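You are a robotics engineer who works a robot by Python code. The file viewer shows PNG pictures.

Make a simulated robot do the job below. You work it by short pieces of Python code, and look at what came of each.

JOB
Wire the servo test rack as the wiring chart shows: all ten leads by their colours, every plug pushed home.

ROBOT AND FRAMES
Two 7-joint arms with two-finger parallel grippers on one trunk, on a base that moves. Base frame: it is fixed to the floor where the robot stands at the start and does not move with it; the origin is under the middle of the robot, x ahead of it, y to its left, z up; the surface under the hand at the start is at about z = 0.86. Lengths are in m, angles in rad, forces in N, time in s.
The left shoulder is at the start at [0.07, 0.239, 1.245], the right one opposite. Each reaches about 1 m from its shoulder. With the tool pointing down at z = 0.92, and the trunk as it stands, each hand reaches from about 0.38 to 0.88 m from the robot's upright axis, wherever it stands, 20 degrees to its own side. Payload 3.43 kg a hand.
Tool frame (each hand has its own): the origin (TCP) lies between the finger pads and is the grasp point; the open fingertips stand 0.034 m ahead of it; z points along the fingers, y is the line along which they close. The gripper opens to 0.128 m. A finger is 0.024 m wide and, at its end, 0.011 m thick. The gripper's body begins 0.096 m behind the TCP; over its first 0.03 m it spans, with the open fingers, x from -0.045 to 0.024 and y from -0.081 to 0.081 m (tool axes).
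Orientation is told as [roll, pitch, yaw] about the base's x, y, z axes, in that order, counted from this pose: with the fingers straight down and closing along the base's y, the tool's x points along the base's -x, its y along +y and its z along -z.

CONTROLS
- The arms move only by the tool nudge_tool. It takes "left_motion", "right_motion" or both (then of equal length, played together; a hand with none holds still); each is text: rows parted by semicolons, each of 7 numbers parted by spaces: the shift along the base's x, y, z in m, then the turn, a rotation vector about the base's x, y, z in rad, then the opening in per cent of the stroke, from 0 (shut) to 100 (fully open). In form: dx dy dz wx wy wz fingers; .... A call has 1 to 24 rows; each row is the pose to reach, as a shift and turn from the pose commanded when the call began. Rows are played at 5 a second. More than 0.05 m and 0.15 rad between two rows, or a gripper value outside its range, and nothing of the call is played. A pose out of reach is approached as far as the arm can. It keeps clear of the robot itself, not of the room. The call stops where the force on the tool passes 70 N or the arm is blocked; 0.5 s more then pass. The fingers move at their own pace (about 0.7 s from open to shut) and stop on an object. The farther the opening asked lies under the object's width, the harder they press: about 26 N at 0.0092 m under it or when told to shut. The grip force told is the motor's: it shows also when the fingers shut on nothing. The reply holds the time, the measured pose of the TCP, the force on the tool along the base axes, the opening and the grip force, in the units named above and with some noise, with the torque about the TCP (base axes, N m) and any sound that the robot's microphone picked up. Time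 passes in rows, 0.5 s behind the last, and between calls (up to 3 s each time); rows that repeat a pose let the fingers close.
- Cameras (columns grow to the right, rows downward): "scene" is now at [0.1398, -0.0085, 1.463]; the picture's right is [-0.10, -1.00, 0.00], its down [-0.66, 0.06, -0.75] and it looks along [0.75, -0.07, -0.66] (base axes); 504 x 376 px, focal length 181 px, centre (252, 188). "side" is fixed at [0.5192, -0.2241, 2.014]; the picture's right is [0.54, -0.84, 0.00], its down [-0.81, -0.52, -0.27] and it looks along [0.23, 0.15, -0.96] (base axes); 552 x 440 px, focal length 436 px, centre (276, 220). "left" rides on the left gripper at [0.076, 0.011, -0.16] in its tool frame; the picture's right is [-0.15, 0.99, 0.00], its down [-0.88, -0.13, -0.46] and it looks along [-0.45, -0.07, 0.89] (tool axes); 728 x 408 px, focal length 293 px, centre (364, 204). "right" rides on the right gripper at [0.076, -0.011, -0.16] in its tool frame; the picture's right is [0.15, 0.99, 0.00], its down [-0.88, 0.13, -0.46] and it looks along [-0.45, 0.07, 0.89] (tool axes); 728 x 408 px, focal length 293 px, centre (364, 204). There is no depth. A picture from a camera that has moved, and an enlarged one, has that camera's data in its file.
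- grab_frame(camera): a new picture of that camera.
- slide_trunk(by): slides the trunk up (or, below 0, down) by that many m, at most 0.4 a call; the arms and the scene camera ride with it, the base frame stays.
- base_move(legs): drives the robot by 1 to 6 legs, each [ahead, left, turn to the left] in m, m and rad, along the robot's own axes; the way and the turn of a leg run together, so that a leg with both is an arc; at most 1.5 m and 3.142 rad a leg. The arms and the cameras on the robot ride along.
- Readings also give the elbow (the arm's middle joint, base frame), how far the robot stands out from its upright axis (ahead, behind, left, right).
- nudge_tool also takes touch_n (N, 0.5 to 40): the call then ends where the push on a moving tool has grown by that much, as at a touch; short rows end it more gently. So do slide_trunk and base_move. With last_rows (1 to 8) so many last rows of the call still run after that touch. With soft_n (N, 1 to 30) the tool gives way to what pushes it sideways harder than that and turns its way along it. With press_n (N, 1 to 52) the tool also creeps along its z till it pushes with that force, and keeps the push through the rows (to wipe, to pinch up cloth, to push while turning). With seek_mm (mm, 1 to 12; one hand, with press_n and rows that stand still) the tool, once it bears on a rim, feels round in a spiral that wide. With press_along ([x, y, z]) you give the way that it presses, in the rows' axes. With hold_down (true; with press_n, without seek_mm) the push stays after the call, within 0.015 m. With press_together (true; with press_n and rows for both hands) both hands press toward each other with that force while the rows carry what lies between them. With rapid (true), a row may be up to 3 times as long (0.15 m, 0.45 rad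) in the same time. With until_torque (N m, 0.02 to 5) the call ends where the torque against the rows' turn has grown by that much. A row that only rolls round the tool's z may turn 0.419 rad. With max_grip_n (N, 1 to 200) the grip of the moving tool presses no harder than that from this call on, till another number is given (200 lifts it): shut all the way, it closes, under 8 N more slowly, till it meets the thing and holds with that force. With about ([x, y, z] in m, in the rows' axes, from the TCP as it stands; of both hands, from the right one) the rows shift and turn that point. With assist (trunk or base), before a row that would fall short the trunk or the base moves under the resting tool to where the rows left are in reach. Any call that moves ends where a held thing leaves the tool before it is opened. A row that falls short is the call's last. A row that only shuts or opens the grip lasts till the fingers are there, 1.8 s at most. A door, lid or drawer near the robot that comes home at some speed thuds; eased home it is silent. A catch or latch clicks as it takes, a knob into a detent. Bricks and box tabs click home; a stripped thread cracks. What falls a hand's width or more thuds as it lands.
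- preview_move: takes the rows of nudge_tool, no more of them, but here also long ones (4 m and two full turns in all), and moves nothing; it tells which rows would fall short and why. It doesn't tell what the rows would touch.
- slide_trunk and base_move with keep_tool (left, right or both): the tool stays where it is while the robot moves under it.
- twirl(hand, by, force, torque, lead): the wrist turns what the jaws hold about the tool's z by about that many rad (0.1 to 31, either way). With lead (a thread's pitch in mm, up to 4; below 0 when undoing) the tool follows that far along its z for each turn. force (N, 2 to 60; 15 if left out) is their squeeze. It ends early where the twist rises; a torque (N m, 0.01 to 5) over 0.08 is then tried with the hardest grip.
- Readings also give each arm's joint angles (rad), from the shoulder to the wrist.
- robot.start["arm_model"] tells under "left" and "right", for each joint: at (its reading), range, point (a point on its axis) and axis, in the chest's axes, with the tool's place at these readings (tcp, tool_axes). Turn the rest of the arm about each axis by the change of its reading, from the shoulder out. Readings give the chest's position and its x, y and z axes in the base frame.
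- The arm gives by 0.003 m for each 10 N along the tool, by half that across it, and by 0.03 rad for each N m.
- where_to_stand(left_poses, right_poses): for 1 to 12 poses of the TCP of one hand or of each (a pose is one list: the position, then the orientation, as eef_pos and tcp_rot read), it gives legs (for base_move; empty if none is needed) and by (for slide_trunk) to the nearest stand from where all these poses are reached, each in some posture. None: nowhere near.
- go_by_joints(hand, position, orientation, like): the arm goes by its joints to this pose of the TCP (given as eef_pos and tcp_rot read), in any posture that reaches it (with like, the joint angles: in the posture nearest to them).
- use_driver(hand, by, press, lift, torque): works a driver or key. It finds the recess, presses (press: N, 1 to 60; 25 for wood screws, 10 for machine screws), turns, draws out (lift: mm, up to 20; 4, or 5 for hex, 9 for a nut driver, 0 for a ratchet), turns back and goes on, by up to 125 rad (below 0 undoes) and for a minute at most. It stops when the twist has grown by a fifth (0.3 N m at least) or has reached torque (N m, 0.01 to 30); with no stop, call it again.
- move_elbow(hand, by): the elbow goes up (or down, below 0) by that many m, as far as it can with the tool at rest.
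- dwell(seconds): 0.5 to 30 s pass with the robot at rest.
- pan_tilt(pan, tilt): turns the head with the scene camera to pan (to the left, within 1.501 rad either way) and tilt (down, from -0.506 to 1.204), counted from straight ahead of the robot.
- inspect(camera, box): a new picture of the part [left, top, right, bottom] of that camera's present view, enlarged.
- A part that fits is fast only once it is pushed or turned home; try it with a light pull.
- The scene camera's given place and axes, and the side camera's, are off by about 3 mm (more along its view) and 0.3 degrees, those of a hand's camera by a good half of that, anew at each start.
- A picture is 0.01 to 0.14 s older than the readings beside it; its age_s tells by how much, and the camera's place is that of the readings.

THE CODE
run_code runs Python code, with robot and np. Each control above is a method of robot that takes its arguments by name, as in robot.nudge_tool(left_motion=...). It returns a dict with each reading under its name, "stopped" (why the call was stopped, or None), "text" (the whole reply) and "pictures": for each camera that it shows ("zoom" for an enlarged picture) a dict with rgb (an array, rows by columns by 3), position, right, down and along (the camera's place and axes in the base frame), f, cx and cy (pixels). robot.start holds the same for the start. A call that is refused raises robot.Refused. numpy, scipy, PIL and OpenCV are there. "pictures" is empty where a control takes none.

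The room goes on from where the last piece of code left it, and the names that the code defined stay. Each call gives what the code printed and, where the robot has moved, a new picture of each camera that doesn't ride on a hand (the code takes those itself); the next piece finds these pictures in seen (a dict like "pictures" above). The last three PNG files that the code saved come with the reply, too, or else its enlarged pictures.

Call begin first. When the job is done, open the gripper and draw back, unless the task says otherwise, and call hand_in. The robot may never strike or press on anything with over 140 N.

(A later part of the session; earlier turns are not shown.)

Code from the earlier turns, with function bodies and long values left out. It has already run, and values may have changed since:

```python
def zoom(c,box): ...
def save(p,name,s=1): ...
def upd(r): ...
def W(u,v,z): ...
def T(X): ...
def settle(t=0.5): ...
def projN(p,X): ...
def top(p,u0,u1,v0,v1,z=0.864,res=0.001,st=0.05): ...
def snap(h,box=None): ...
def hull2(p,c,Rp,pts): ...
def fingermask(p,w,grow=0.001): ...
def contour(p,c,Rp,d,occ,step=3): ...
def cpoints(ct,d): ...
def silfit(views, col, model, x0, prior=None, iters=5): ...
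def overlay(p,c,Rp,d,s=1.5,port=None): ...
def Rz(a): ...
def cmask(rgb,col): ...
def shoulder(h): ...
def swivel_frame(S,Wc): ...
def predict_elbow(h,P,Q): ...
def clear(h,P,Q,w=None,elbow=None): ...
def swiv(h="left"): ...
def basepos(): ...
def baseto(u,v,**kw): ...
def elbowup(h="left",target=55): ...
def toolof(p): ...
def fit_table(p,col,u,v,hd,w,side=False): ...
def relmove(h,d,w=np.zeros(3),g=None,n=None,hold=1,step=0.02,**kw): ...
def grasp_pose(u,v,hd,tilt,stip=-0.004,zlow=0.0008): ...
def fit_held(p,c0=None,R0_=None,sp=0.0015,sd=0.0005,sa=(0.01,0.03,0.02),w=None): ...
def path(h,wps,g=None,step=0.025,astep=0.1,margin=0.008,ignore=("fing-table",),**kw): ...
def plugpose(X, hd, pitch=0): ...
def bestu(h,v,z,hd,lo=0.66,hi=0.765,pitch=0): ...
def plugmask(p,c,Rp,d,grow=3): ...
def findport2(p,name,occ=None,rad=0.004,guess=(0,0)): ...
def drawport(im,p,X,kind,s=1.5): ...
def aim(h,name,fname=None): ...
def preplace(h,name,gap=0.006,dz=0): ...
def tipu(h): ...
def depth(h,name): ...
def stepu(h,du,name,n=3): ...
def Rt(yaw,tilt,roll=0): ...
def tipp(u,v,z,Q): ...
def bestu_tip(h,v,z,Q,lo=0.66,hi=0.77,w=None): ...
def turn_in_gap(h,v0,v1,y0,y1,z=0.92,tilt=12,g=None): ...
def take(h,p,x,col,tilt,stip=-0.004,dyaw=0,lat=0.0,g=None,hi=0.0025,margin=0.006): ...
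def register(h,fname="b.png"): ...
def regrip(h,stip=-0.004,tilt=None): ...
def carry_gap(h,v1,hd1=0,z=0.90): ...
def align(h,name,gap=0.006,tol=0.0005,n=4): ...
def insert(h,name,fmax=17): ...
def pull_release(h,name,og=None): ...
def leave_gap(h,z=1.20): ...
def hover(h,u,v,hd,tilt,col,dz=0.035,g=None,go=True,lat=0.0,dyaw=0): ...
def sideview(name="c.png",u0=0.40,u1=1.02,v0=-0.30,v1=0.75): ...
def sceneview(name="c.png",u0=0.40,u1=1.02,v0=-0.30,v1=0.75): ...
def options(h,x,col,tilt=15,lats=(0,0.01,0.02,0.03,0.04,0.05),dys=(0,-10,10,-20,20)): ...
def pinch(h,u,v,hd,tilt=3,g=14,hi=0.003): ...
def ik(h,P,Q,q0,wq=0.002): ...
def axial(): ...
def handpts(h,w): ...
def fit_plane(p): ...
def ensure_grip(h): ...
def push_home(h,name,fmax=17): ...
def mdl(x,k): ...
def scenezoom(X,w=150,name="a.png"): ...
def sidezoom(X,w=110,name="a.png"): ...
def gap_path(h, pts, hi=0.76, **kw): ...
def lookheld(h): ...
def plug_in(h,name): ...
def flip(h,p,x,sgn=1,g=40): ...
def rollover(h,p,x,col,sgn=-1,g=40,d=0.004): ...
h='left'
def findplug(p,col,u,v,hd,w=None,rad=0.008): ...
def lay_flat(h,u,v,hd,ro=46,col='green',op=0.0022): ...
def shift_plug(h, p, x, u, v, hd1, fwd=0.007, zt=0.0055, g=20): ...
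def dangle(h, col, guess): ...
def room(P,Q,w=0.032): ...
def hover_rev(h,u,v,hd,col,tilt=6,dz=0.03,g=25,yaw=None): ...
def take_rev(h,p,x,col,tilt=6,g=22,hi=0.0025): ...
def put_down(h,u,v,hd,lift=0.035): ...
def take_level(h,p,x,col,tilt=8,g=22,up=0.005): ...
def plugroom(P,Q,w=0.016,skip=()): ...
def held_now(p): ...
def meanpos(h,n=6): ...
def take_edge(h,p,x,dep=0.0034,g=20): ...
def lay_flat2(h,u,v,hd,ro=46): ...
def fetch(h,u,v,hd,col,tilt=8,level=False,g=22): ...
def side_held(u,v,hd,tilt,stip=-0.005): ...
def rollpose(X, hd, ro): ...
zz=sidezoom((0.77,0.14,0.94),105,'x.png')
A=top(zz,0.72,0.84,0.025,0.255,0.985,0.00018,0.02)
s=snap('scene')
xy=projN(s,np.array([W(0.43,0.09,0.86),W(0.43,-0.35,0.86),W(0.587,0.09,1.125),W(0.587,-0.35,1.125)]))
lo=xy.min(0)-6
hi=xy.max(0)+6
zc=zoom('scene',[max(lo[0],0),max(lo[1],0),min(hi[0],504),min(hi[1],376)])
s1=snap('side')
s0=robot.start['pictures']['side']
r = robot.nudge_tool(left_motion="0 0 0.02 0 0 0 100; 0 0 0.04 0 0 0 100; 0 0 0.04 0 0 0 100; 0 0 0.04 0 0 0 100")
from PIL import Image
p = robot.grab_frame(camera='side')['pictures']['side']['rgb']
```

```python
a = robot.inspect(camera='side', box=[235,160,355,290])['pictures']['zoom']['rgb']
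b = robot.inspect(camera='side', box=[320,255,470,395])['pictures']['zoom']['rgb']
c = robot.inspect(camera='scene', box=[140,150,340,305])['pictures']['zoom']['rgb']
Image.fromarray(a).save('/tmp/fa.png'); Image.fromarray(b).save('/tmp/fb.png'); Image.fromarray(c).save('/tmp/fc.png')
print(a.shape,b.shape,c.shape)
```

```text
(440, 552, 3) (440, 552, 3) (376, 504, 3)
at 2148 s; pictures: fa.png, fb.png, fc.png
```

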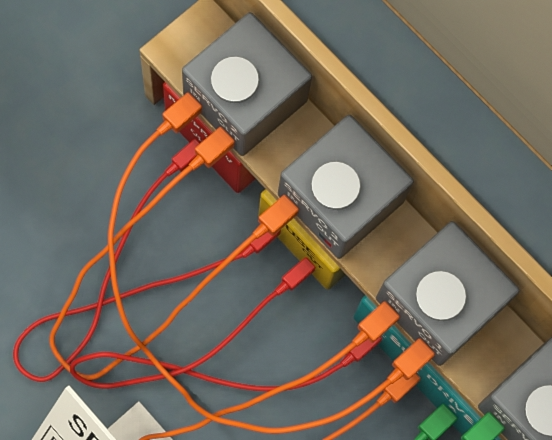

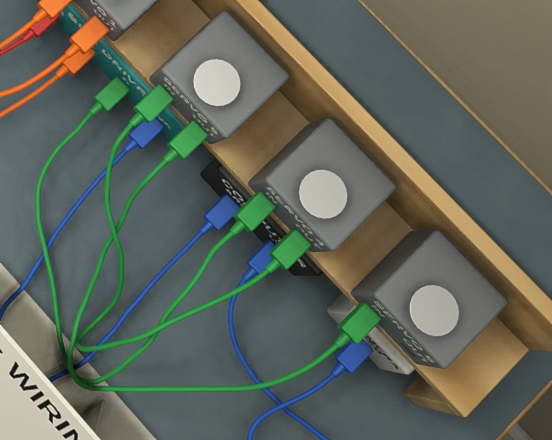

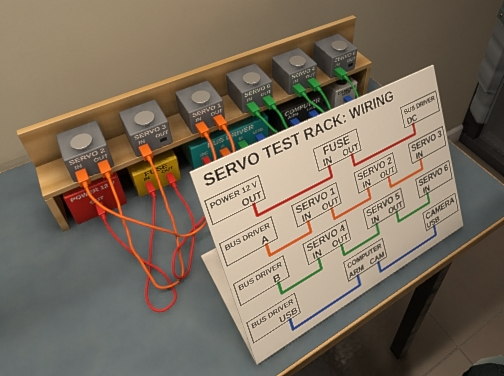

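Request:
hand_in()

```text
Handed in.
```

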